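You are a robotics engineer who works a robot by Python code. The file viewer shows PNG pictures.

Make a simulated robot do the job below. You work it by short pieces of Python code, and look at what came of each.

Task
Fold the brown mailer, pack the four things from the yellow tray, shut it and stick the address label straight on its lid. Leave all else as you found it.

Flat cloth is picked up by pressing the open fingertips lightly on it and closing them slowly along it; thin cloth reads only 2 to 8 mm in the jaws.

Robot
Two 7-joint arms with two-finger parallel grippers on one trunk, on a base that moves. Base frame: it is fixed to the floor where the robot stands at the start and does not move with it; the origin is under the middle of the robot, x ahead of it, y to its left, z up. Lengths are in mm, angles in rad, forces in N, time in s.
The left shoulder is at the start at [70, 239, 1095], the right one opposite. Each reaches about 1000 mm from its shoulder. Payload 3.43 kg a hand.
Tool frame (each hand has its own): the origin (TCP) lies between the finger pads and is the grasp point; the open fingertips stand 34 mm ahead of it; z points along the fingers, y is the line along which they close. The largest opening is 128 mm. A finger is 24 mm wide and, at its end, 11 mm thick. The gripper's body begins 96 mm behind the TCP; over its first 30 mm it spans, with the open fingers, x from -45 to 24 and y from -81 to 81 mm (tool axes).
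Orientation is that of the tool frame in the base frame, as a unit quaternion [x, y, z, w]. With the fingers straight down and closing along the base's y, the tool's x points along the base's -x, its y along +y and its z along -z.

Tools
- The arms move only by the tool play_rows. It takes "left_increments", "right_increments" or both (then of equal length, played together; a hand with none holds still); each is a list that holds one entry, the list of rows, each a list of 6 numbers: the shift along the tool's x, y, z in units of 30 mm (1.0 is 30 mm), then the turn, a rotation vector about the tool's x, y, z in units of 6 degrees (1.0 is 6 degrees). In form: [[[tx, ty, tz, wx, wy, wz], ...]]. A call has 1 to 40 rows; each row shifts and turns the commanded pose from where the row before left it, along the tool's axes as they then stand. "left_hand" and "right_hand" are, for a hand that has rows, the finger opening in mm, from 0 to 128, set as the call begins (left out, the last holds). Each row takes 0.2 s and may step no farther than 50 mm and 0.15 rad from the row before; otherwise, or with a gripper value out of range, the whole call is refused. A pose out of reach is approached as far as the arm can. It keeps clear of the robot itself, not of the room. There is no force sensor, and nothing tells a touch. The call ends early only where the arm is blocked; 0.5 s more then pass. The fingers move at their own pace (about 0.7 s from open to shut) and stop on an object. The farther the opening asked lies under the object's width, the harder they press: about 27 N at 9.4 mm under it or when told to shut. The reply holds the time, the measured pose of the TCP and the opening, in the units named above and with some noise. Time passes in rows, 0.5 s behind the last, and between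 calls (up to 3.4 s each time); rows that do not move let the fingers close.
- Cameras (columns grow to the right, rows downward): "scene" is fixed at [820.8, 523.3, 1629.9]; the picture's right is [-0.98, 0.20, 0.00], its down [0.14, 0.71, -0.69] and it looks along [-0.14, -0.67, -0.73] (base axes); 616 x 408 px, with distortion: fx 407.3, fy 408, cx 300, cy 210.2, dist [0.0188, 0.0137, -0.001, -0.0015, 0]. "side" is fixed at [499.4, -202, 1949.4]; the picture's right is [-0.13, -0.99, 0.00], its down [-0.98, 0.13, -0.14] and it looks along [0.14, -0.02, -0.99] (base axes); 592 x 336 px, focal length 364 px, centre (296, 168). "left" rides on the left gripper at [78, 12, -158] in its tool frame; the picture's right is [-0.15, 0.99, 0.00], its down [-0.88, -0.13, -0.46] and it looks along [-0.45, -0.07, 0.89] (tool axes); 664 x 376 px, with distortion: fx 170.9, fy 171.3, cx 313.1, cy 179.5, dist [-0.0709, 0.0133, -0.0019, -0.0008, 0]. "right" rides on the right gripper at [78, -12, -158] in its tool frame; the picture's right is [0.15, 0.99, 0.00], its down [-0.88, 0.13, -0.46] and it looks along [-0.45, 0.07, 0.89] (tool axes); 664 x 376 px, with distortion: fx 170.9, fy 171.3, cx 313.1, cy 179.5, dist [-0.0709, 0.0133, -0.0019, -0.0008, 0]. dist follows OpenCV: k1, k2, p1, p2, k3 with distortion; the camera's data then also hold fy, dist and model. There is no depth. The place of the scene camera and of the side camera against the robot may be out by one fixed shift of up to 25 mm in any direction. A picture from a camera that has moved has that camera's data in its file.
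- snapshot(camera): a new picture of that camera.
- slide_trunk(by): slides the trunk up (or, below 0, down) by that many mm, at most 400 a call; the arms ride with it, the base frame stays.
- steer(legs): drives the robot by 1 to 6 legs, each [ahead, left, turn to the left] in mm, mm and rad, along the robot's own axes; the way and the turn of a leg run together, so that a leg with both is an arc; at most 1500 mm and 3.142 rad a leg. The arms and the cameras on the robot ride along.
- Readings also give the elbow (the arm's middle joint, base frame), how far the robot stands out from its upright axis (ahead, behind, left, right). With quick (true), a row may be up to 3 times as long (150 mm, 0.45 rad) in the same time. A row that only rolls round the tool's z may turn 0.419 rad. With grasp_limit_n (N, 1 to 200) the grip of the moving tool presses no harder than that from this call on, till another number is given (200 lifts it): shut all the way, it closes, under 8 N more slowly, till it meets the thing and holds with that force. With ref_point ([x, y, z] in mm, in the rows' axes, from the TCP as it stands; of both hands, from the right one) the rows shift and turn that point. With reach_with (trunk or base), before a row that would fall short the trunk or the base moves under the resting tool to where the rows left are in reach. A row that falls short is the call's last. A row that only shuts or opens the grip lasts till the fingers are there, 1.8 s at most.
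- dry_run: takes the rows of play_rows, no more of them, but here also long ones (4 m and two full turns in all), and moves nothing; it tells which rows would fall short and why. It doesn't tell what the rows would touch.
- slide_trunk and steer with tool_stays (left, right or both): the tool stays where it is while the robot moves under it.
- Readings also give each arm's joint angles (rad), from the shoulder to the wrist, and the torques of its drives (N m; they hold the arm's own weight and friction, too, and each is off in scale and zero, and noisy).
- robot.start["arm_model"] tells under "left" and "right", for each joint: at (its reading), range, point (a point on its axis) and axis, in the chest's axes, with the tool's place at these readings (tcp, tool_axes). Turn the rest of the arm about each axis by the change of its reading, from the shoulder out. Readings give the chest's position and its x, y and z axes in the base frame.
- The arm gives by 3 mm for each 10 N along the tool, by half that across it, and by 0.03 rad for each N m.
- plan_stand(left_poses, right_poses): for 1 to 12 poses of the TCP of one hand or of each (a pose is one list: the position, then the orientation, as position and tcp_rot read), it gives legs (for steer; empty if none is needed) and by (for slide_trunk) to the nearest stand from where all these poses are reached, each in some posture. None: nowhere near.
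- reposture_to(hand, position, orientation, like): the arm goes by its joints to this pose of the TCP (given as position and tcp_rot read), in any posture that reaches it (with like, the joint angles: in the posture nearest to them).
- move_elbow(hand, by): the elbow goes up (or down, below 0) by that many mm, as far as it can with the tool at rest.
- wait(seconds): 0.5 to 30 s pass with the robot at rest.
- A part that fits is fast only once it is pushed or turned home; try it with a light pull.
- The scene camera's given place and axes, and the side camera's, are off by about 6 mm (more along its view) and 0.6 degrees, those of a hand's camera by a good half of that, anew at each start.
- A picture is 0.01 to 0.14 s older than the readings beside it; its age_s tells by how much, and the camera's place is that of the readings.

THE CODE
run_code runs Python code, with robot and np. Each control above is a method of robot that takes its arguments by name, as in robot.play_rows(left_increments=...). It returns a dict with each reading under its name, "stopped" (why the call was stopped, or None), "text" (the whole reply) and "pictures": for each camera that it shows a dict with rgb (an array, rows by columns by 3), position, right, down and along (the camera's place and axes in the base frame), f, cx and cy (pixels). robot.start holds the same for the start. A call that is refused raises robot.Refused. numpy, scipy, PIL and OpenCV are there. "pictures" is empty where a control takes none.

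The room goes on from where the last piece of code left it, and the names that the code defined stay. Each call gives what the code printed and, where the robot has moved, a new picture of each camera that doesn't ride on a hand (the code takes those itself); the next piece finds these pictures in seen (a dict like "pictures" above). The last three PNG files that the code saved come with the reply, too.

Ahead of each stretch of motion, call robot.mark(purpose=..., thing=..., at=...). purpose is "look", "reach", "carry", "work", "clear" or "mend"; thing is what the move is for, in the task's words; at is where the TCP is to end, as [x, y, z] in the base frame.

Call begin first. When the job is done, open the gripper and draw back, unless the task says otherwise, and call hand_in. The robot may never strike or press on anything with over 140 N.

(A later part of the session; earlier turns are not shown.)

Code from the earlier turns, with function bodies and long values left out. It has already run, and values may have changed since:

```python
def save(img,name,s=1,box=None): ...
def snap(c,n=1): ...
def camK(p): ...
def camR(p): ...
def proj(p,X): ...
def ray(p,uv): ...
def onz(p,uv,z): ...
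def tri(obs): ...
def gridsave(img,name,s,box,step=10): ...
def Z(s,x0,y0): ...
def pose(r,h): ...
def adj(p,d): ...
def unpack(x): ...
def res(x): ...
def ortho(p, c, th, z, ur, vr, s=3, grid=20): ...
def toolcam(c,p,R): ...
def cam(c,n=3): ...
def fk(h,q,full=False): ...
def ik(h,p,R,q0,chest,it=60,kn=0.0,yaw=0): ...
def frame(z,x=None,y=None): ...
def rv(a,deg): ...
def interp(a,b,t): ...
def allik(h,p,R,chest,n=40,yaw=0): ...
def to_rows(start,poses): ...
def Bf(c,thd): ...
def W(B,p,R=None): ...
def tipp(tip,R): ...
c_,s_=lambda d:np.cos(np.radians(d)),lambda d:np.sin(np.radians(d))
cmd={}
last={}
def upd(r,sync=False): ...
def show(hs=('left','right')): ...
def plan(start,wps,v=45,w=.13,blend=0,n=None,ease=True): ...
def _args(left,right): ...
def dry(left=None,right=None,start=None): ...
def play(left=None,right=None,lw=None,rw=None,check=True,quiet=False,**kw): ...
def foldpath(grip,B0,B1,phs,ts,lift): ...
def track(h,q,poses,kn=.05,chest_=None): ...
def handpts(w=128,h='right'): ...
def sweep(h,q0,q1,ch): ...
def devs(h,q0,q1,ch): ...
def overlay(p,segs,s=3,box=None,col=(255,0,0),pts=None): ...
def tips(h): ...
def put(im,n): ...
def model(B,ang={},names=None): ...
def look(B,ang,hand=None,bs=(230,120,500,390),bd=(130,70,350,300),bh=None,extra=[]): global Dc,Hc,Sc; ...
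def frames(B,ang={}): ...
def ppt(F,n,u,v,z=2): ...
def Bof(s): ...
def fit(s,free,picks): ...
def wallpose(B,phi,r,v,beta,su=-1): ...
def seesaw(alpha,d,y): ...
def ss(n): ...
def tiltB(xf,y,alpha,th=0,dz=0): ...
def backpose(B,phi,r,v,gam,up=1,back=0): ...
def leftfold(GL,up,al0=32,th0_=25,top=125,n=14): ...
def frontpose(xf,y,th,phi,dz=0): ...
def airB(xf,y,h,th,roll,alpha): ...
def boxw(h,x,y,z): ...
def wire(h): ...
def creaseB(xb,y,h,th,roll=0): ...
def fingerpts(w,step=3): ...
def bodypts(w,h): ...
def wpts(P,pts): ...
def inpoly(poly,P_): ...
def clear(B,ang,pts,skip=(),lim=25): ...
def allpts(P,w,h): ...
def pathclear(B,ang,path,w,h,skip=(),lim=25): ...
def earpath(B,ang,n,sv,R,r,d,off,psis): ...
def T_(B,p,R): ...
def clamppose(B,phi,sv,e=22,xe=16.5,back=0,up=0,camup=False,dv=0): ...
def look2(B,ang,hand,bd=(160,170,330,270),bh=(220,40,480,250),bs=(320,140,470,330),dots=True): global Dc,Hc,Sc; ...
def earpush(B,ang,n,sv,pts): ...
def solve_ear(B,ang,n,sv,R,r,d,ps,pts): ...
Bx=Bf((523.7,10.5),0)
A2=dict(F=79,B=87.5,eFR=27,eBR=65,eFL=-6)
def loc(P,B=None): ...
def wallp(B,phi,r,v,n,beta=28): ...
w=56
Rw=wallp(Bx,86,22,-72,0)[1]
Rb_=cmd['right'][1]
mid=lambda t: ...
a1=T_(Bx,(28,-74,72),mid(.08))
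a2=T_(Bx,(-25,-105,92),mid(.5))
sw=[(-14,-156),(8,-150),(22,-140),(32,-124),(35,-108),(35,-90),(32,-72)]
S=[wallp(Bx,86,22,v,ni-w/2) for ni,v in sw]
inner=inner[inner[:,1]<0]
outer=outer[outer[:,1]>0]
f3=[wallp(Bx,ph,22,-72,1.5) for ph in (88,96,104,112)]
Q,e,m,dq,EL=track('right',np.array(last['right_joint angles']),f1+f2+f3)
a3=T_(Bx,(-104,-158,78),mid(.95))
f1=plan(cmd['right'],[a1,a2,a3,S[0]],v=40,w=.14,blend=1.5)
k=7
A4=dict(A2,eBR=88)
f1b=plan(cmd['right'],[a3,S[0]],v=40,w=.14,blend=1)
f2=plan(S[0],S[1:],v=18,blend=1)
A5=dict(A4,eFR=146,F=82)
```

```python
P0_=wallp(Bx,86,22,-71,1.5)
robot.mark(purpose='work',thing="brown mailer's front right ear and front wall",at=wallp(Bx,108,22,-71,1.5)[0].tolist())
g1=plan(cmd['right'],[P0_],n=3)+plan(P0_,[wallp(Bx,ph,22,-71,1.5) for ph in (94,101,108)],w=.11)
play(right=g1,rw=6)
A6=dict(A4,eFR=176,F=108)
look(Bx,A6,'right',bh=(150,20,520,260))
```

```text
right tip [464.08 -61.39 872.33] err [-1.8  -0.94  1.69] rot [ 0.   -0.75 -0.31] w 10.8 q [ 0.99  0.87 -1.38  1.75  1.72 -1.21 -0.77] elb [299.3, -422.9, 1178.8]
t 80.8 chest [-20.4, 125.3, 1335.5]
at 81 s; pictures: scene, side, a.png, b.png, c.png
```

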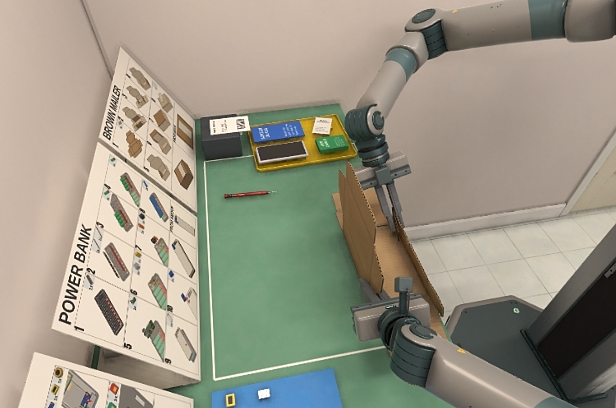

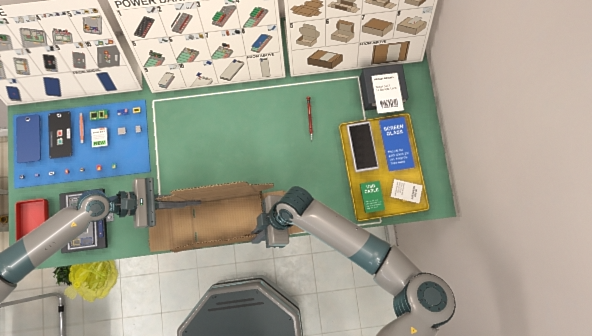

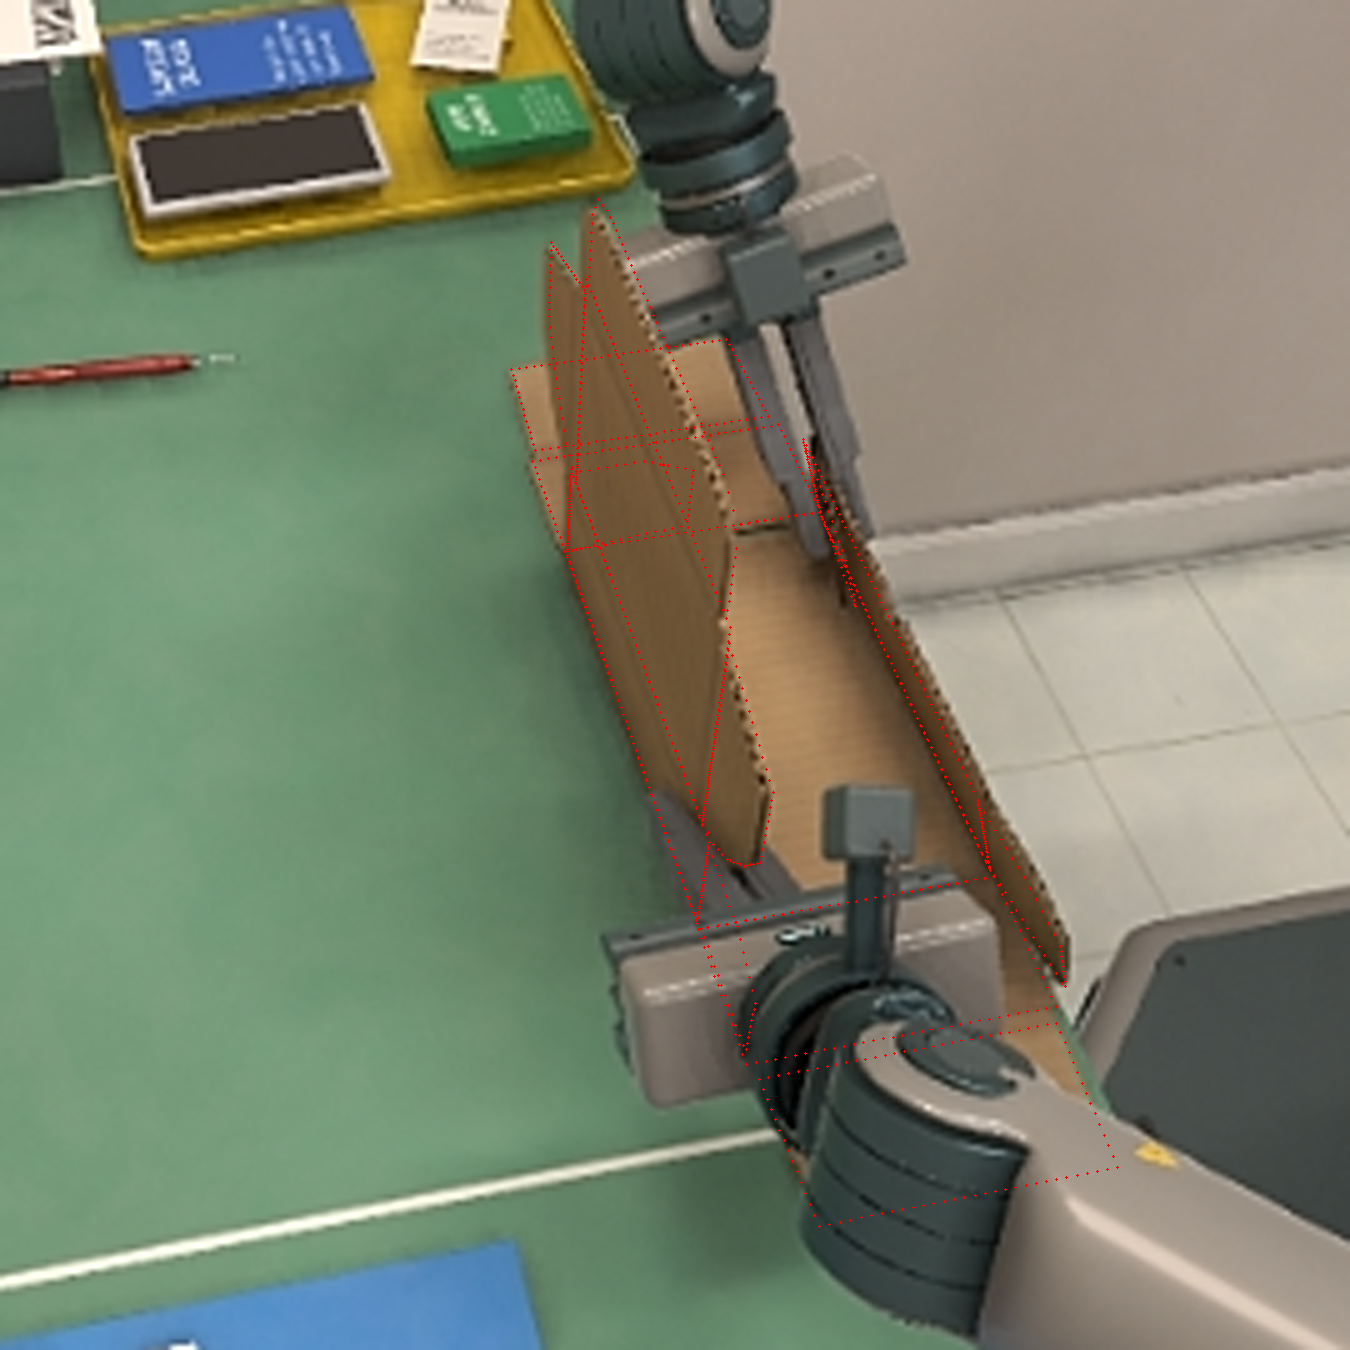

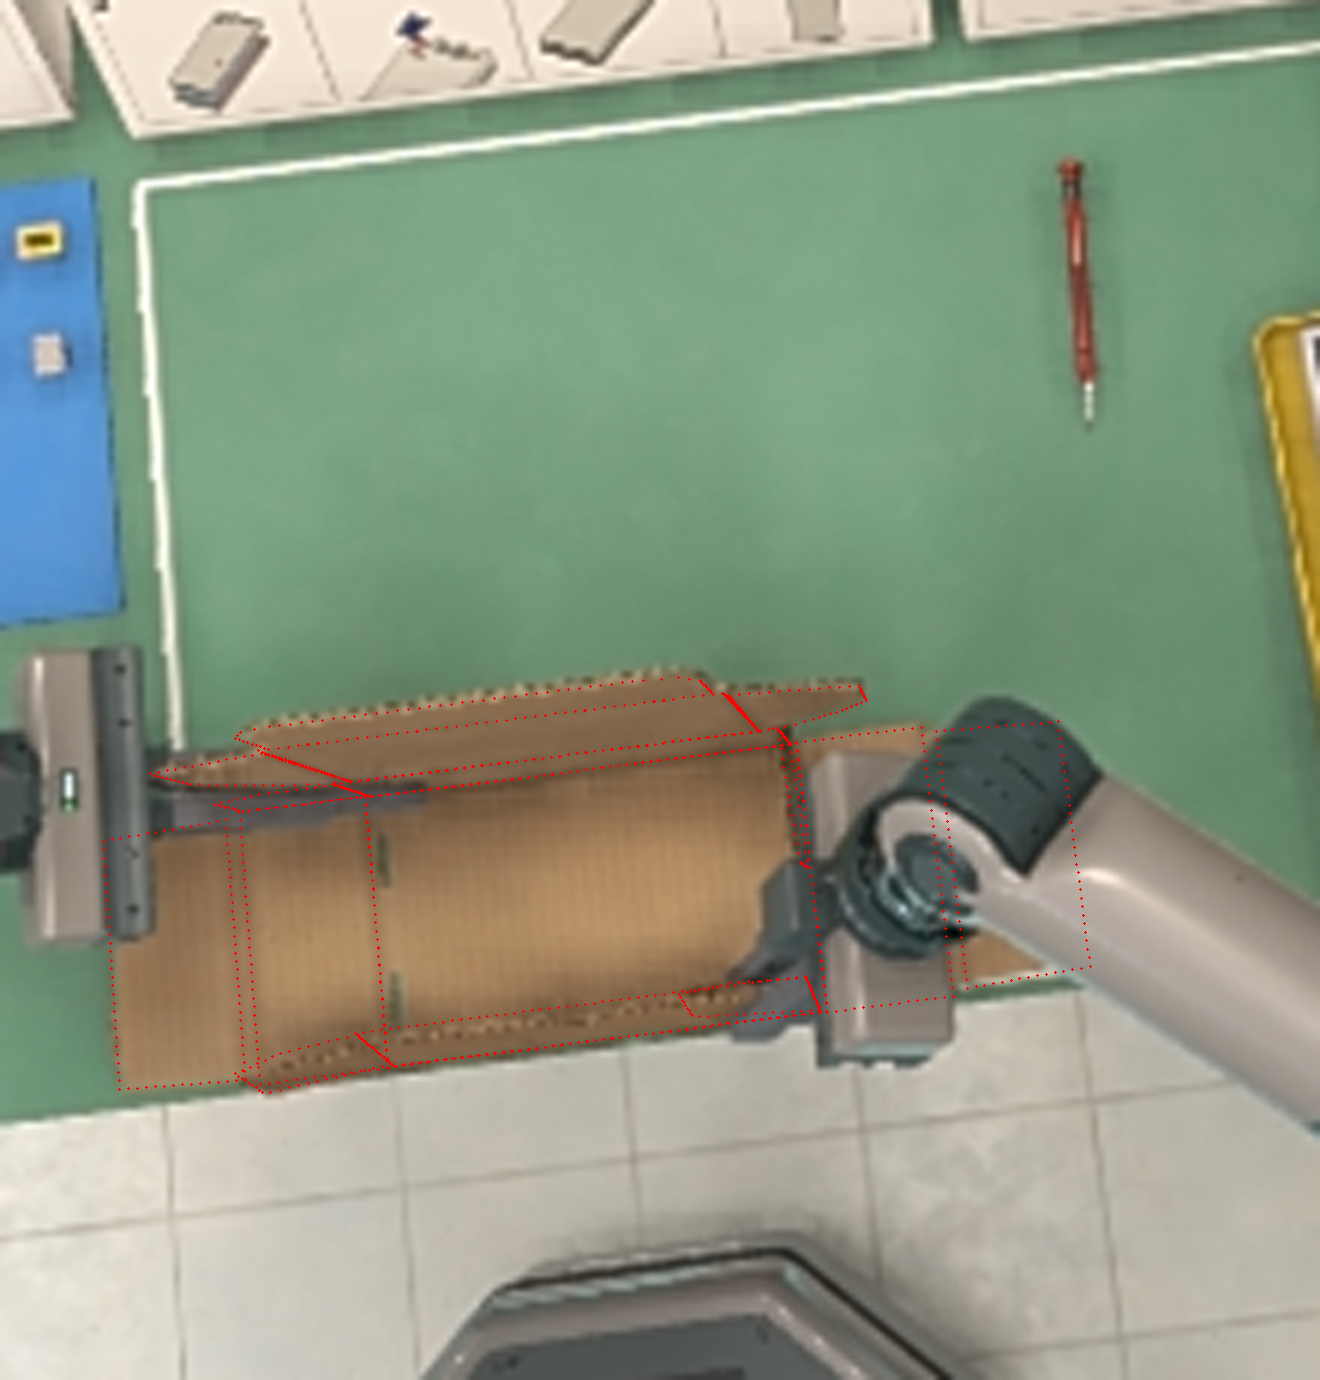

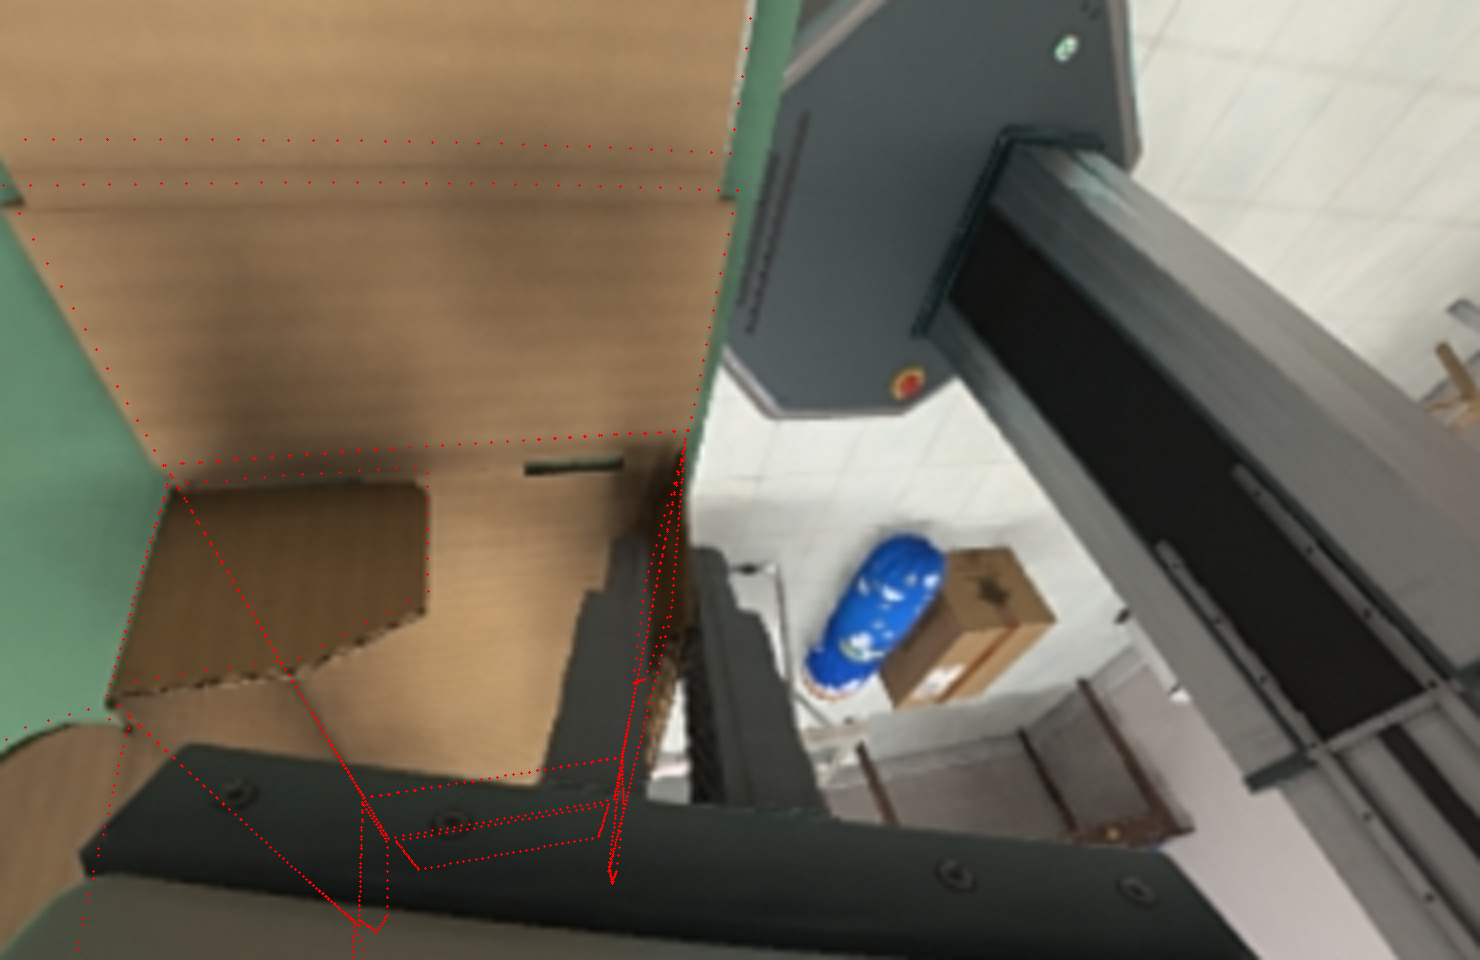

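```python
h1=plan(cmd['right'],[wallp(Bx,ph,22,-71,2.5) for ph in (100,92)]+[wallp(Bx,91,24,-100,6),wallp(Bx,91,30,-130,6),wallp(Bx,91,36,-150,6)],v=28,w=.12,blend=1)
for P in h1: print(loc(P),clear(Bx,dict(A4,F=90,eFR=86),allpts(P,18,'right'),skip=()))
robot.mark(purpose='clear',thing="brown mailer's front wall",at=h1[-1][0].tolist())
play(right=h1,rw=18)
A7=dict(A4,eFR=86,F=86)
look(Bx,A7,'right',bh=(150,20,520,260))
```

```text
[-58.8 -71.   22.2] {'base': 9.8, 'F': 0.1, 'eFR': 0.5, 'table': 11.4}
[-60.  -71.   22.6] {'base': 11.6, 'F': 0.0, 'eFR': 0.8, 'table': 13.2}
[-62.3 -71.5  23.3] {'base': 14.5, 'F': 1.7, 'eFR': 0.9, 'table': 16.1}
[-60.7 -95.8  25.5] {'base': 17.8, 'F': 2.4, 'eFR': 0.1, 'oR': 17.9, 'table': 19.4}
[ -60.  -123.2   30.2] {'F': 7.5, 'eFR': 5.2, 'oR': 22.7, 'table': 24.3}
[ -59.9 -141.2   34.9] {'eFR': 23.2}
[ -59.9 -150.    37.5] {}
right tip [ 463.24 -140.7   887.61] err [-0.55 -1.24  1.39] rot [ 0.07  0.1  -0.06] w 17.4 q [ 0.95  1.12 -1.36  1.94  1.59 -1.01 -0.89] elb [224.0, -484.5, 1213.3]
t 82.7 chest [-22.8, 124.7, 1334.7]
at 83 s; pictures: scene, side, a.png, b.png, c.png
```

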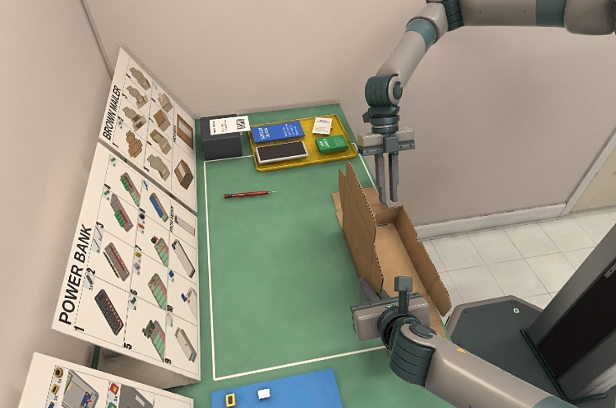

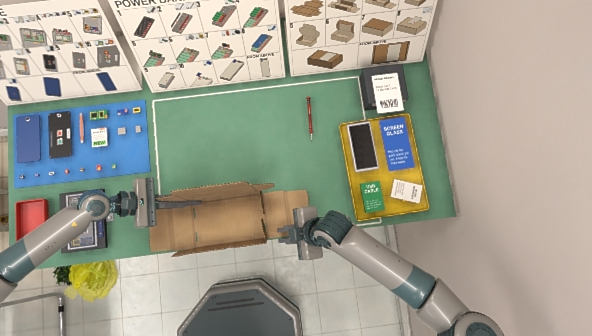

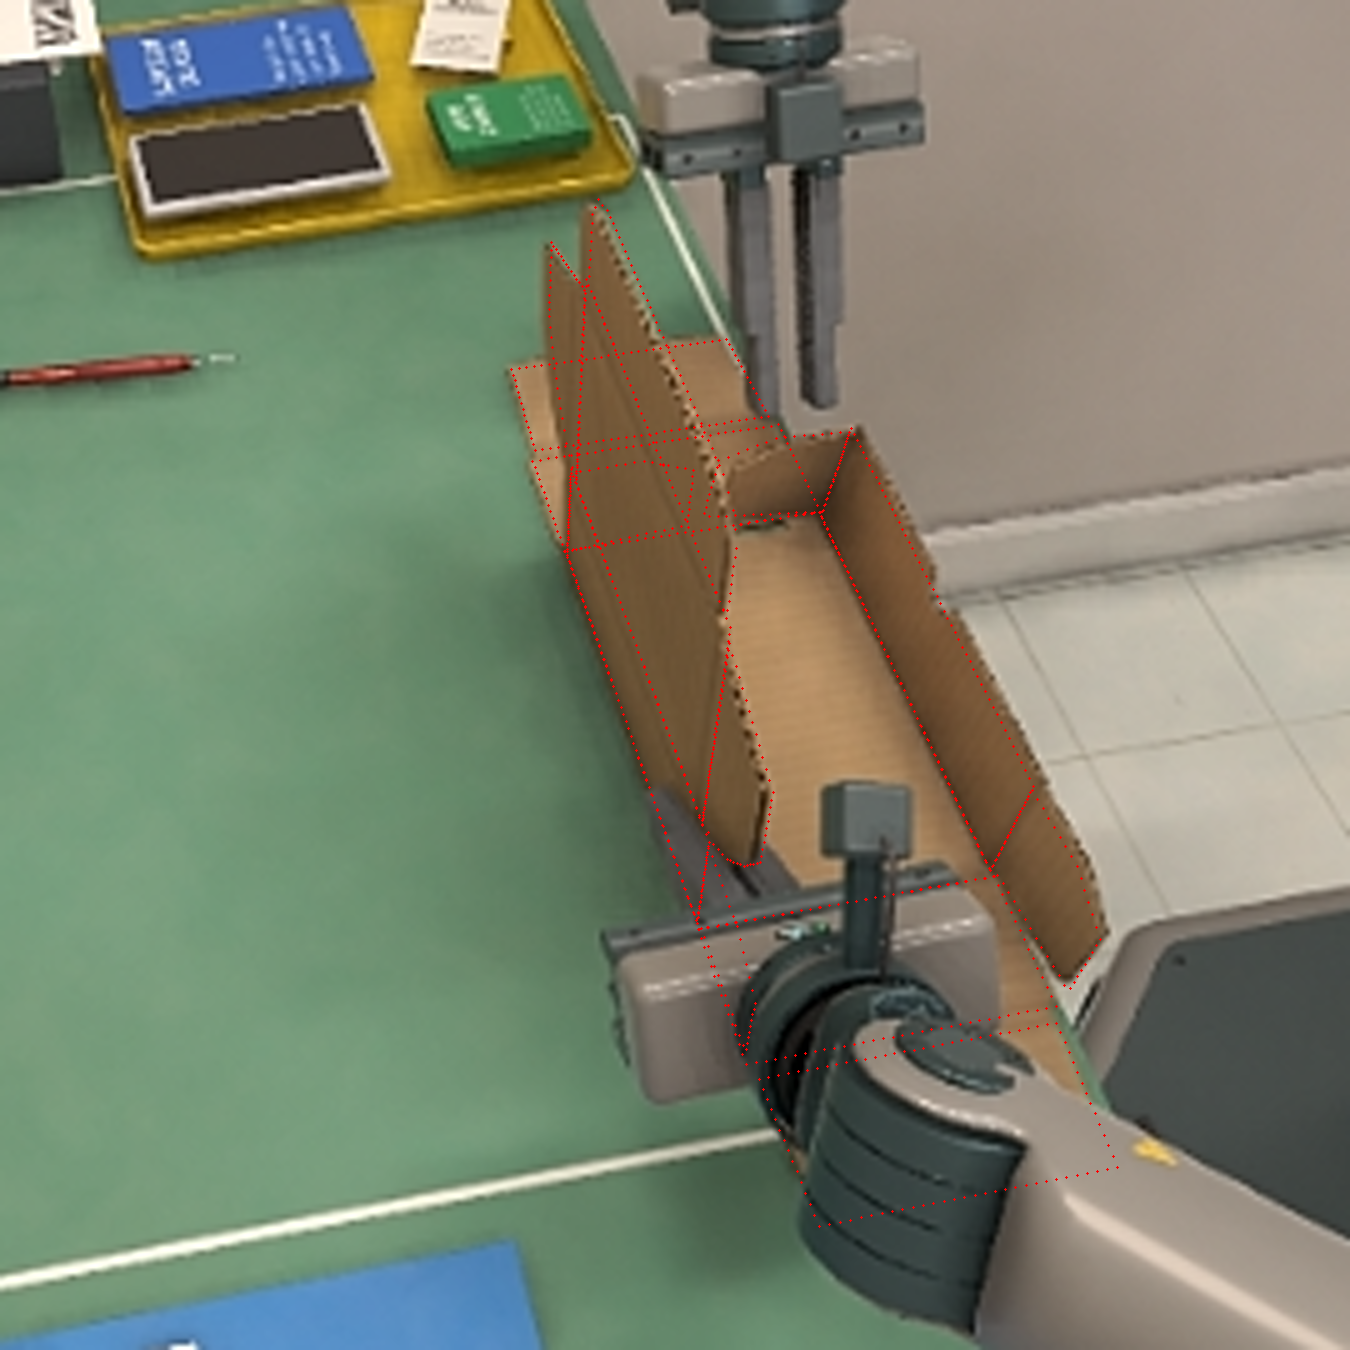

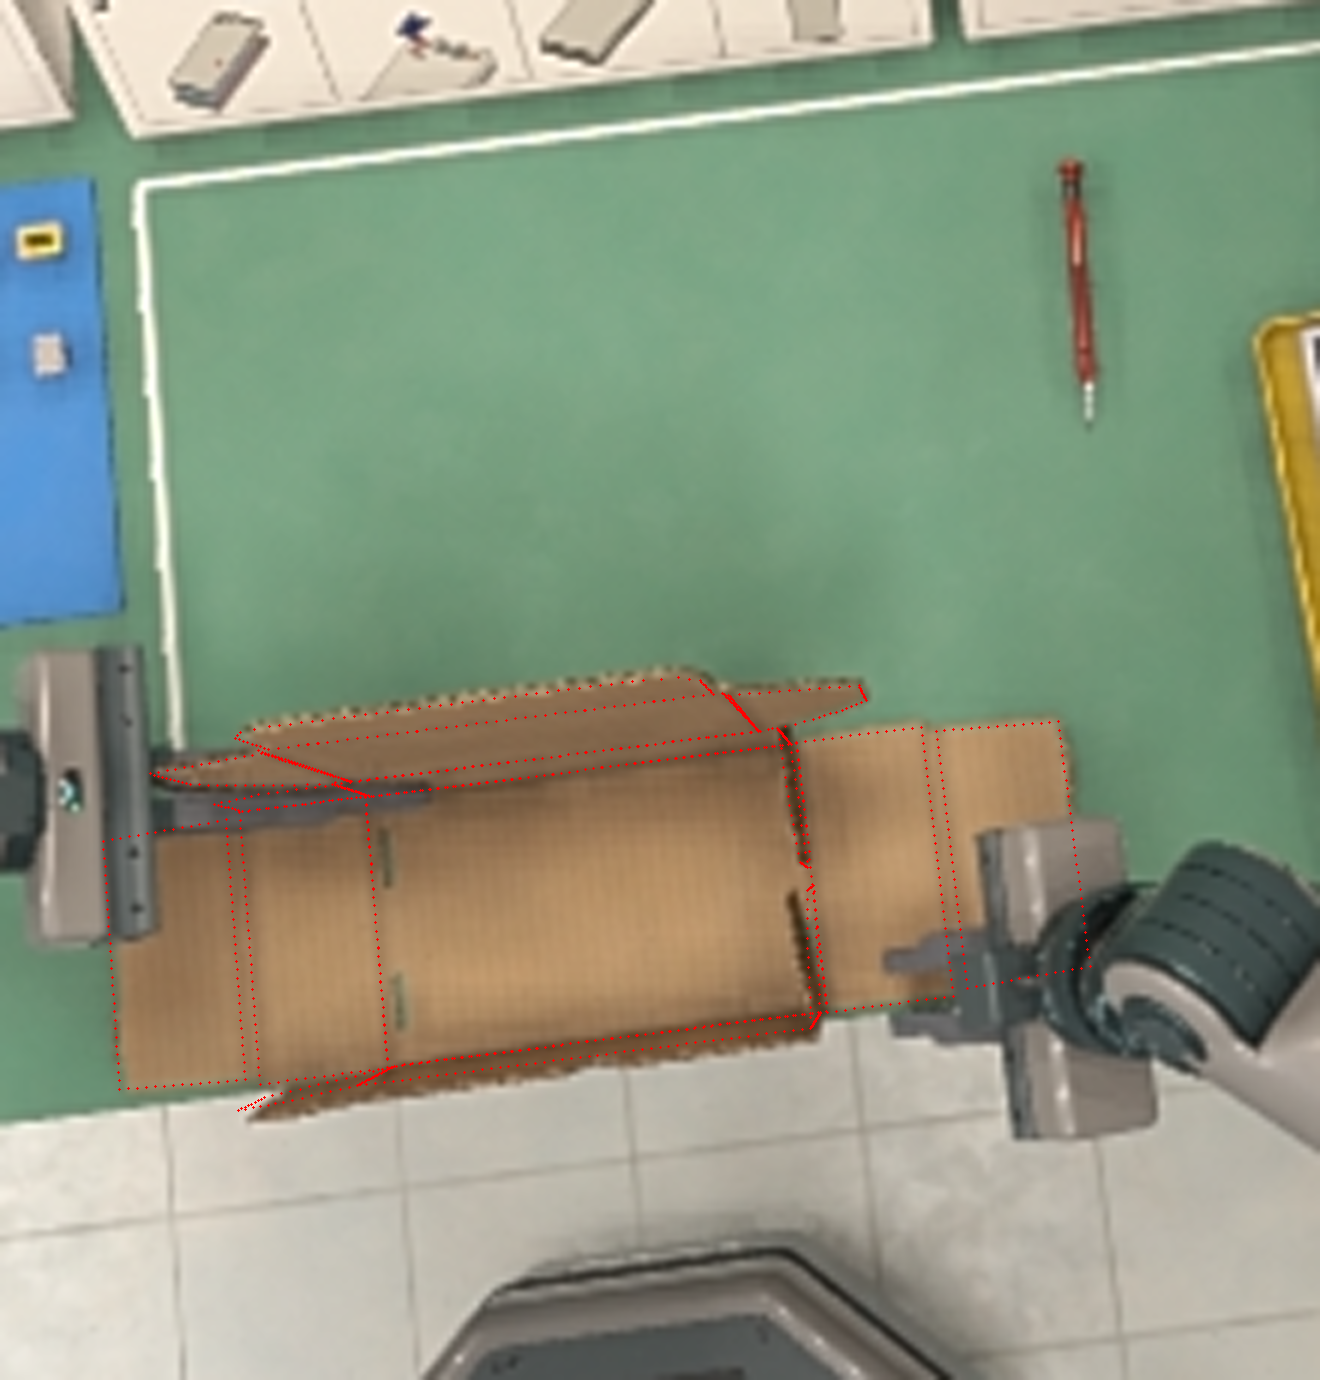

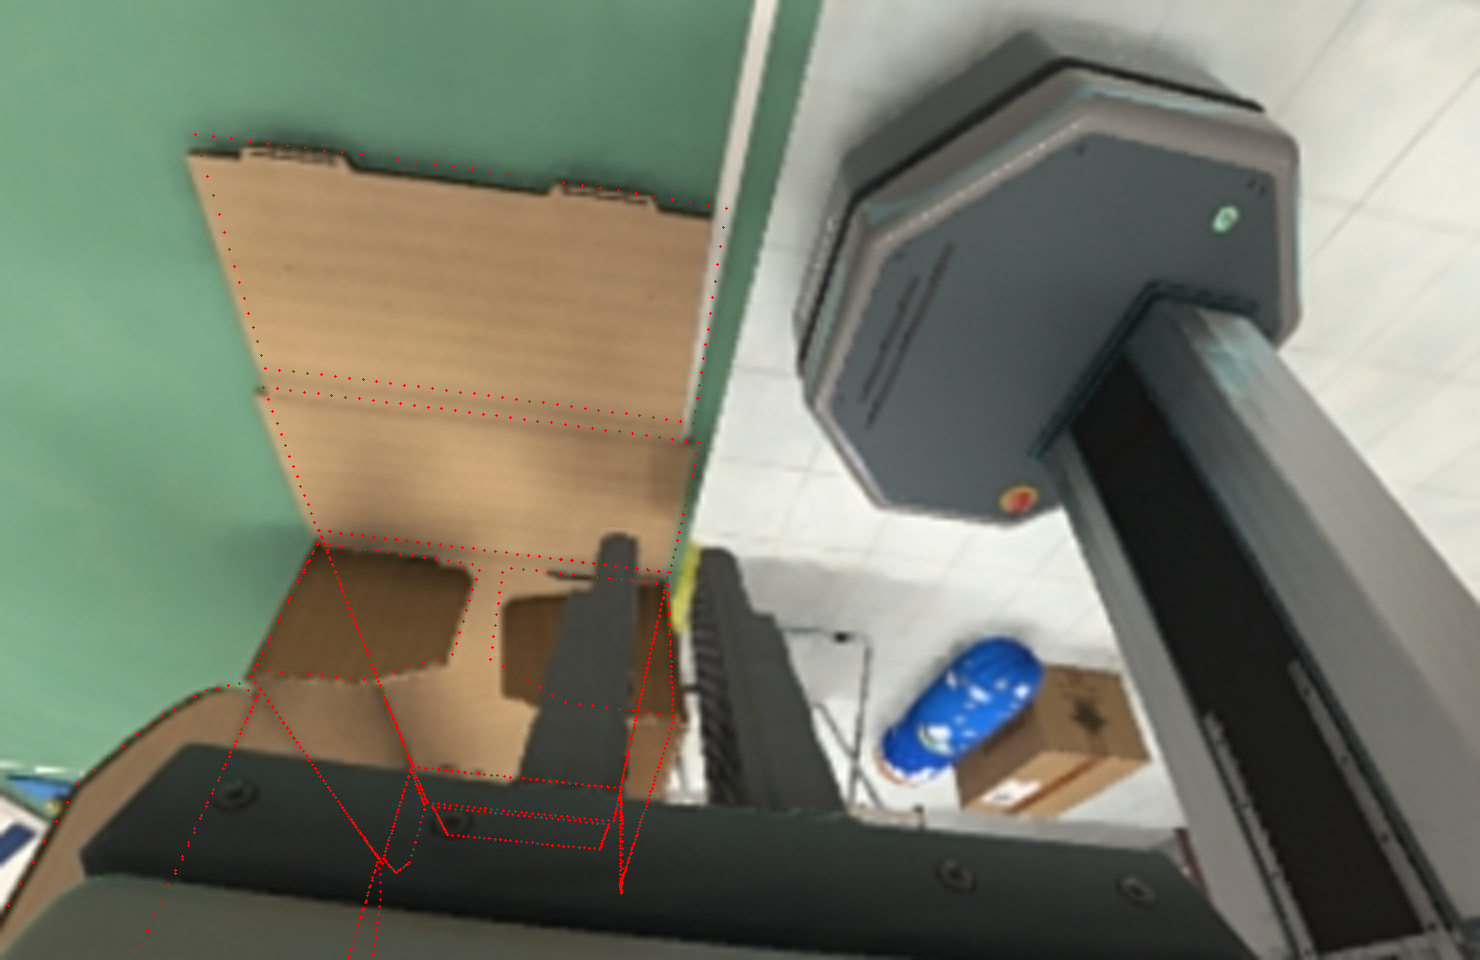

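```python
A7=dict(A4,eFR=95,F=81)
B7=Bf((523.9,8.8),0.25)
Sc=cam('scene',6); Dc=cam('side',6); Hc=cam('right',3); Lc=cam('left',3)
segs=list(model(B7,A7).values())
put(overlay(Sc,segs,9,(320,175,470,325)),'a'); put(overlay(Dc,segs,9,(140,170,320,265)),'b'); put(overlay(Lc,segs,3,(60,0,600,300)),'c')
```

```text
at 83 s; pictures: a.png, b.png, c.png
```

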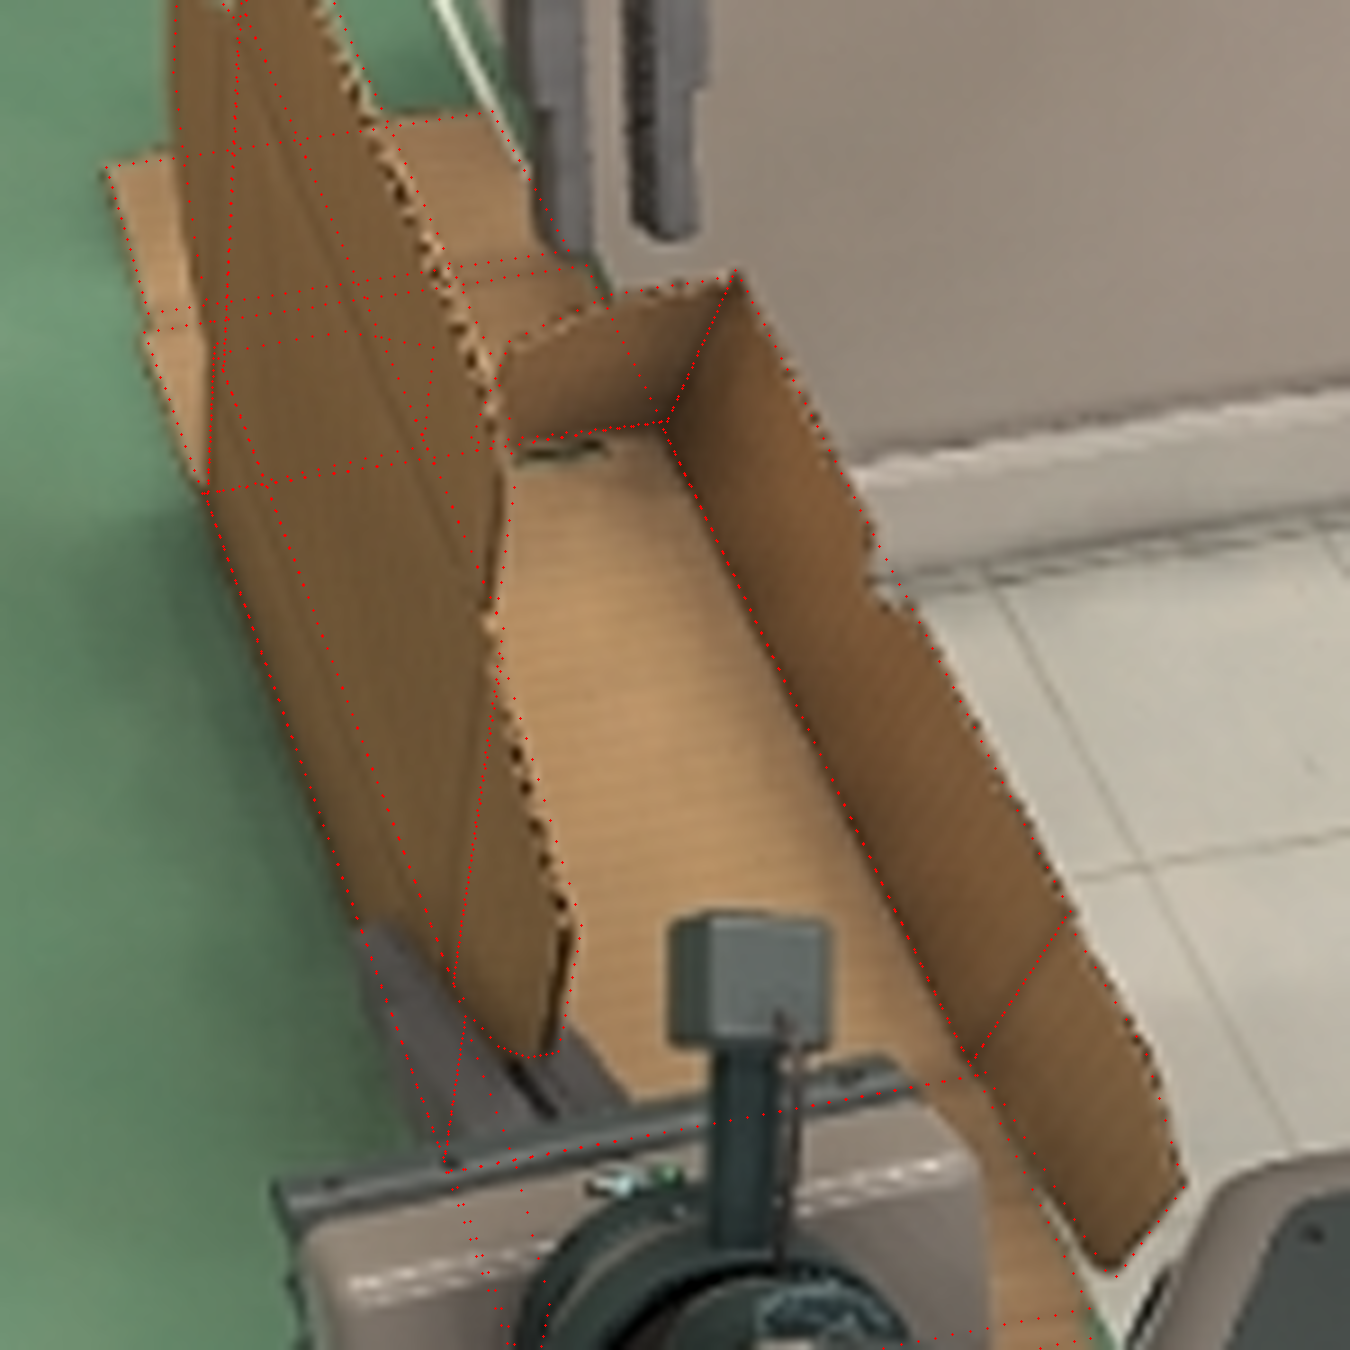

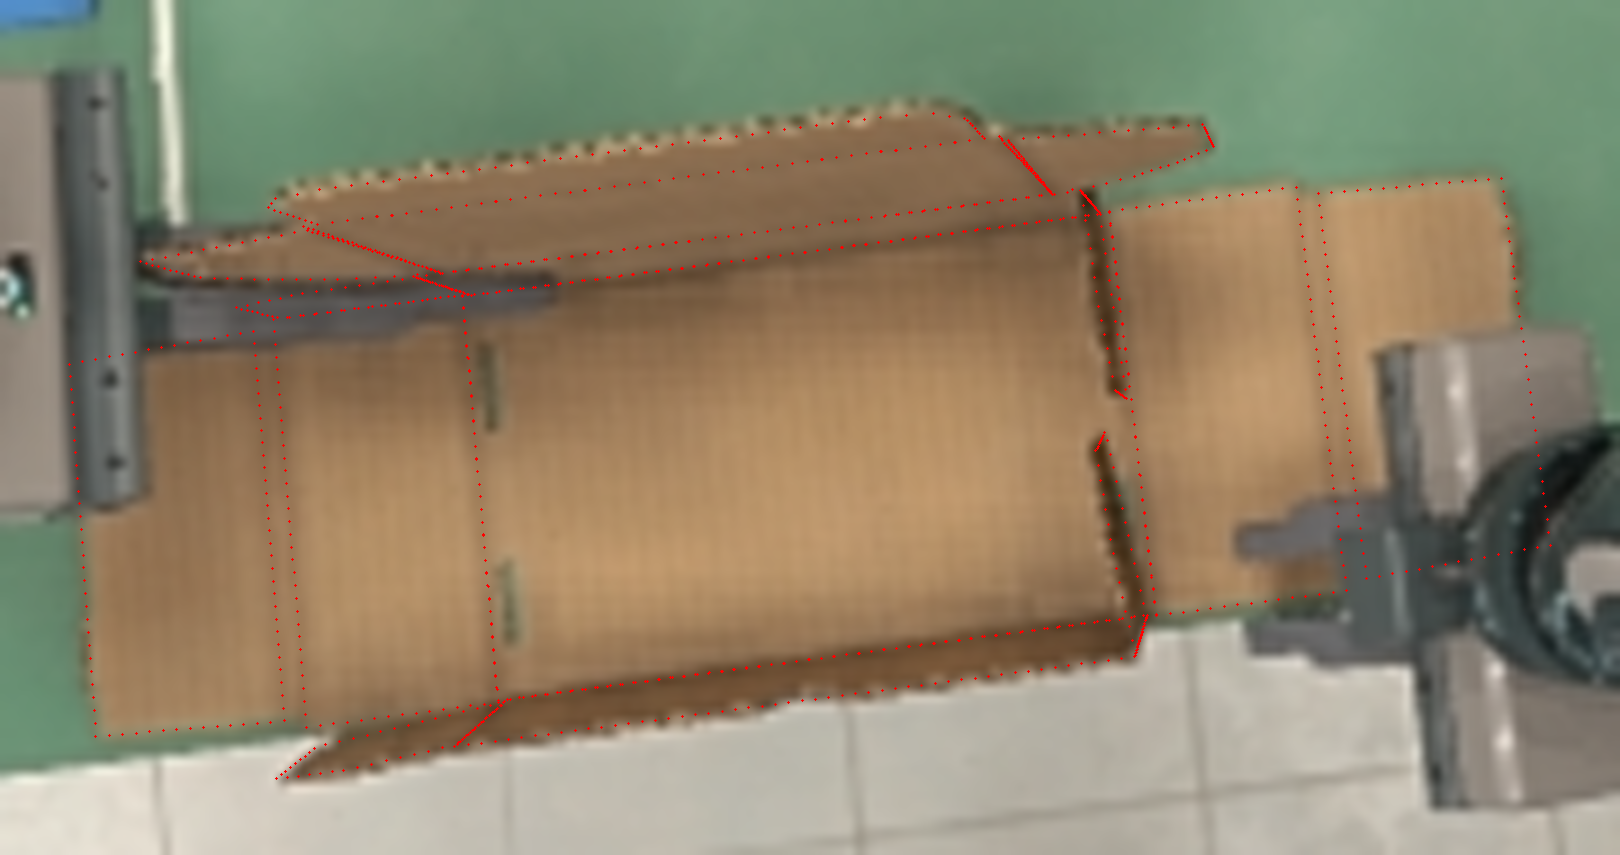

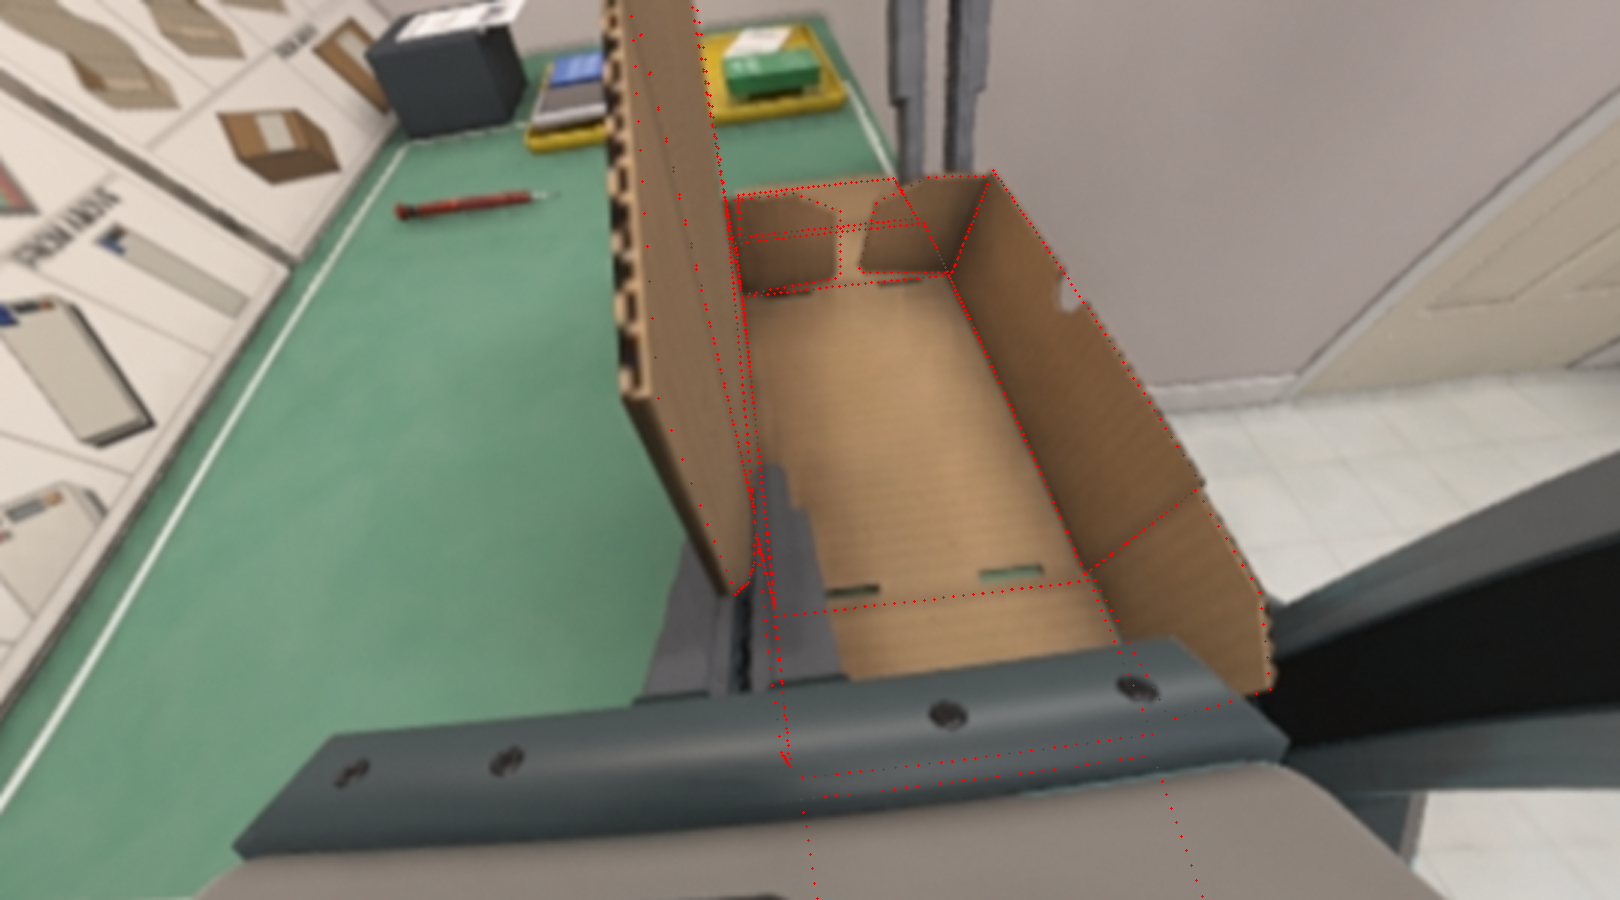

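```python
Bx=B7
def sidep(B,sv,s,z,e,w=0,u=5):
    """inner tip corner of the outer finger at (s,z) from the side hinge; elevation e"""
    zz=np.array([0,-sv*c_(e),-s_(e)]); m=np.array([0,-sv*s_(e),c_(e)])
    return T_(B,np.array([u,sv*(108.5+s),z])+m*w/2,frame(zz,x=[-1,0,0]))
def rot_about(P,pt,ax,deg):
    Q=rv(ax,deg); return (pt+Q@(P[0]-pt),Q@P[1])
L0=cmd['left']
def rollL(d): return rot_about(L0,W(Bx,(0,108.5,0)),Bx[1][:,0],-d)
def rollB(d): return rot_about(Bx,W(Bx,(0,108.5,0)),Bx[1][:,0],-d)
Pa=sidep(Bx,-1,158,15,27)
R0_=cmd['right'][1]; mid=lambda t: interp((np.zeros(3),R0_),(np.zeros(3),Pa[1]),t)[1]
r1=plan(cmd['right'],[T_(Bx,(-45,-190,62),mid(.35)),T_(Bx,(-12,-262,55),mid(.8)),Pa],v=40,w=.14,blend=2)
n=len(r1); l1=[L0]*(n-6)+[rollL(7*t) for t in ss(6)]
for P,Q_,d in zip(r1,l1,[0]*(n-6)+list(7*np.array(ss(6)))): print(loc(P),round(d,1),clear(rollB(d),A7,allpts(P,18,'right')))
r2=plan(Pa,[sidep(Bx,-1,108,15,27),sidep(Bx,-1,98,36,27),sidep(Bx,-1,78,54,28),sidep(Bx,-1,55,58,30)],v=25,blend=1)
w=26
r3=plan(r2[-1],[sidep(Bx,-1,30,52,30,w),sidep(Bx,-1,3,50,35,w)]+[sidep(Bx,-1,2.5,50,e,w) for e in (45,60,75,90)],v=20,w=.13,blend=1)
r4=plan(r3[-1],[sidep(Bx,-1,5,30,90,w),sidep(Bx,-1,9.5,16,90,w)],v=12)
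print(dry(left=l1,right=r1)); print(dry(right=r1+r2+r3+r4))
Q,e,m,dq,EL=track('right',np.array(last['right_joint angles']),r1+r2+r3+r4); print(e,m,dq,EL[:,1].min(),Q[len(r1)],Q[-1])
print(np.round(EL[::3]))
print(pathclear(Bx,A7,r3+r4,w,'right',skip=('oR','iR')))
```

```text
[ -59.6 -151.4   39.3] 0 {}
[ -57.3 -158.2   43.1] 0 {}
[ -53.7 -168.2   48.9] 0 {}
[ -49.8 -178.2   54.9] 0 {}
[ -45.5 -188.8   59.5] 0 {}
[ -40.4 -200.9   60.8] 0 {}
[ -34.7 -214.1   59.5] 0 {}
[ -28.7 -227.3   58.3] 0 {}
[ -22.4 -240.7   57. ] 0.5 {}
[ -15.9 -253.5   54.9] 1.8 {}
[  -9.1 -261.6   46.6] 3.5 {}
[  -2.2 -264.5   31.6] 5.2 {'iR': 21.7, 'table': 13.1}
[   2.6 -265.8   20.5] 6.5 {'iR': 18.7, 'table': 2.4}
[   5.  -266.5   15. ] 7.0 {'iR': 23.1, 'table': -2.8}
every row is in reach
every row is in reach
1.9898626199311112e-05 0.4385171681173521 0.14963571935742181 -485.4952327539757 [ 0.67  0.93 -0.97  0.97  2.36 -1.44 -0.4 ] [ 1.08  0.73 -1.43  1.82  1.18 -1.47  1.08]
[[ 224. -484. 1215.]
 [ 220. -485. 1215.]
 [ 219. -482. 1205.]
 [ 223. -472. 1183.]
 [ 232. -447. 1143.]
 [ 225. -441. 1126.]
 [ 210. -451. 1131.]
 [ 209. -449. 1125.]
 [ 219. -441. 1120.]
 [ 254. -439. 1151.]
 [ 306. -408. 1168.]
 [ 348. -374. 1181.]
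 [ 347. -375. 1181.]]
{'eBR': 3.4, 'eFR': 8.1, 'lid': 24.0, 'dR': 24.0, 'base': 14.4, 'table': 16.0}
at 83 s; pictures: scene, side
```

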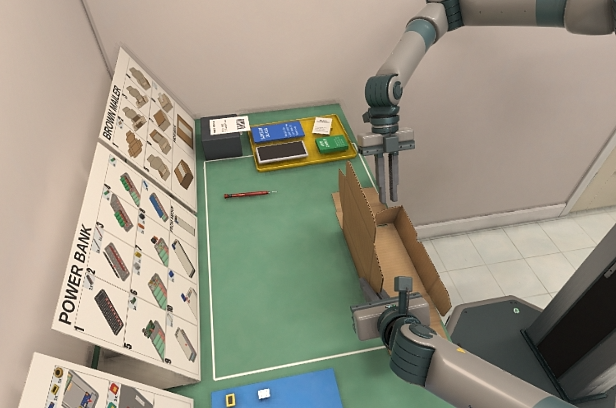

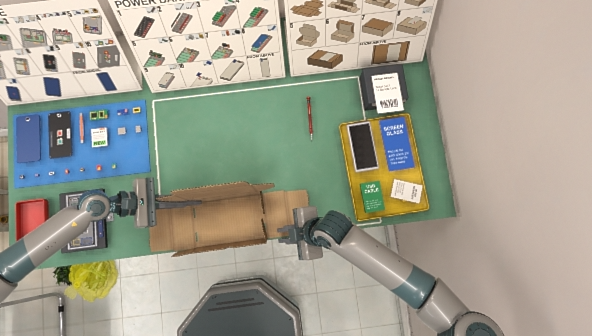

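```python
Sc=cam('scene',8); Dc=cam('side',8)
put(overlay(Sc,[],9,(195,100,365,185)),'a'); put(overlay(Dc,[],9,(330,60,440,230)),'b'); put(overlay(Lc,[],10,(170,0,350,60)),'c')
```

```text
at 83 s; pictures: a.png, b.png, c.png
```

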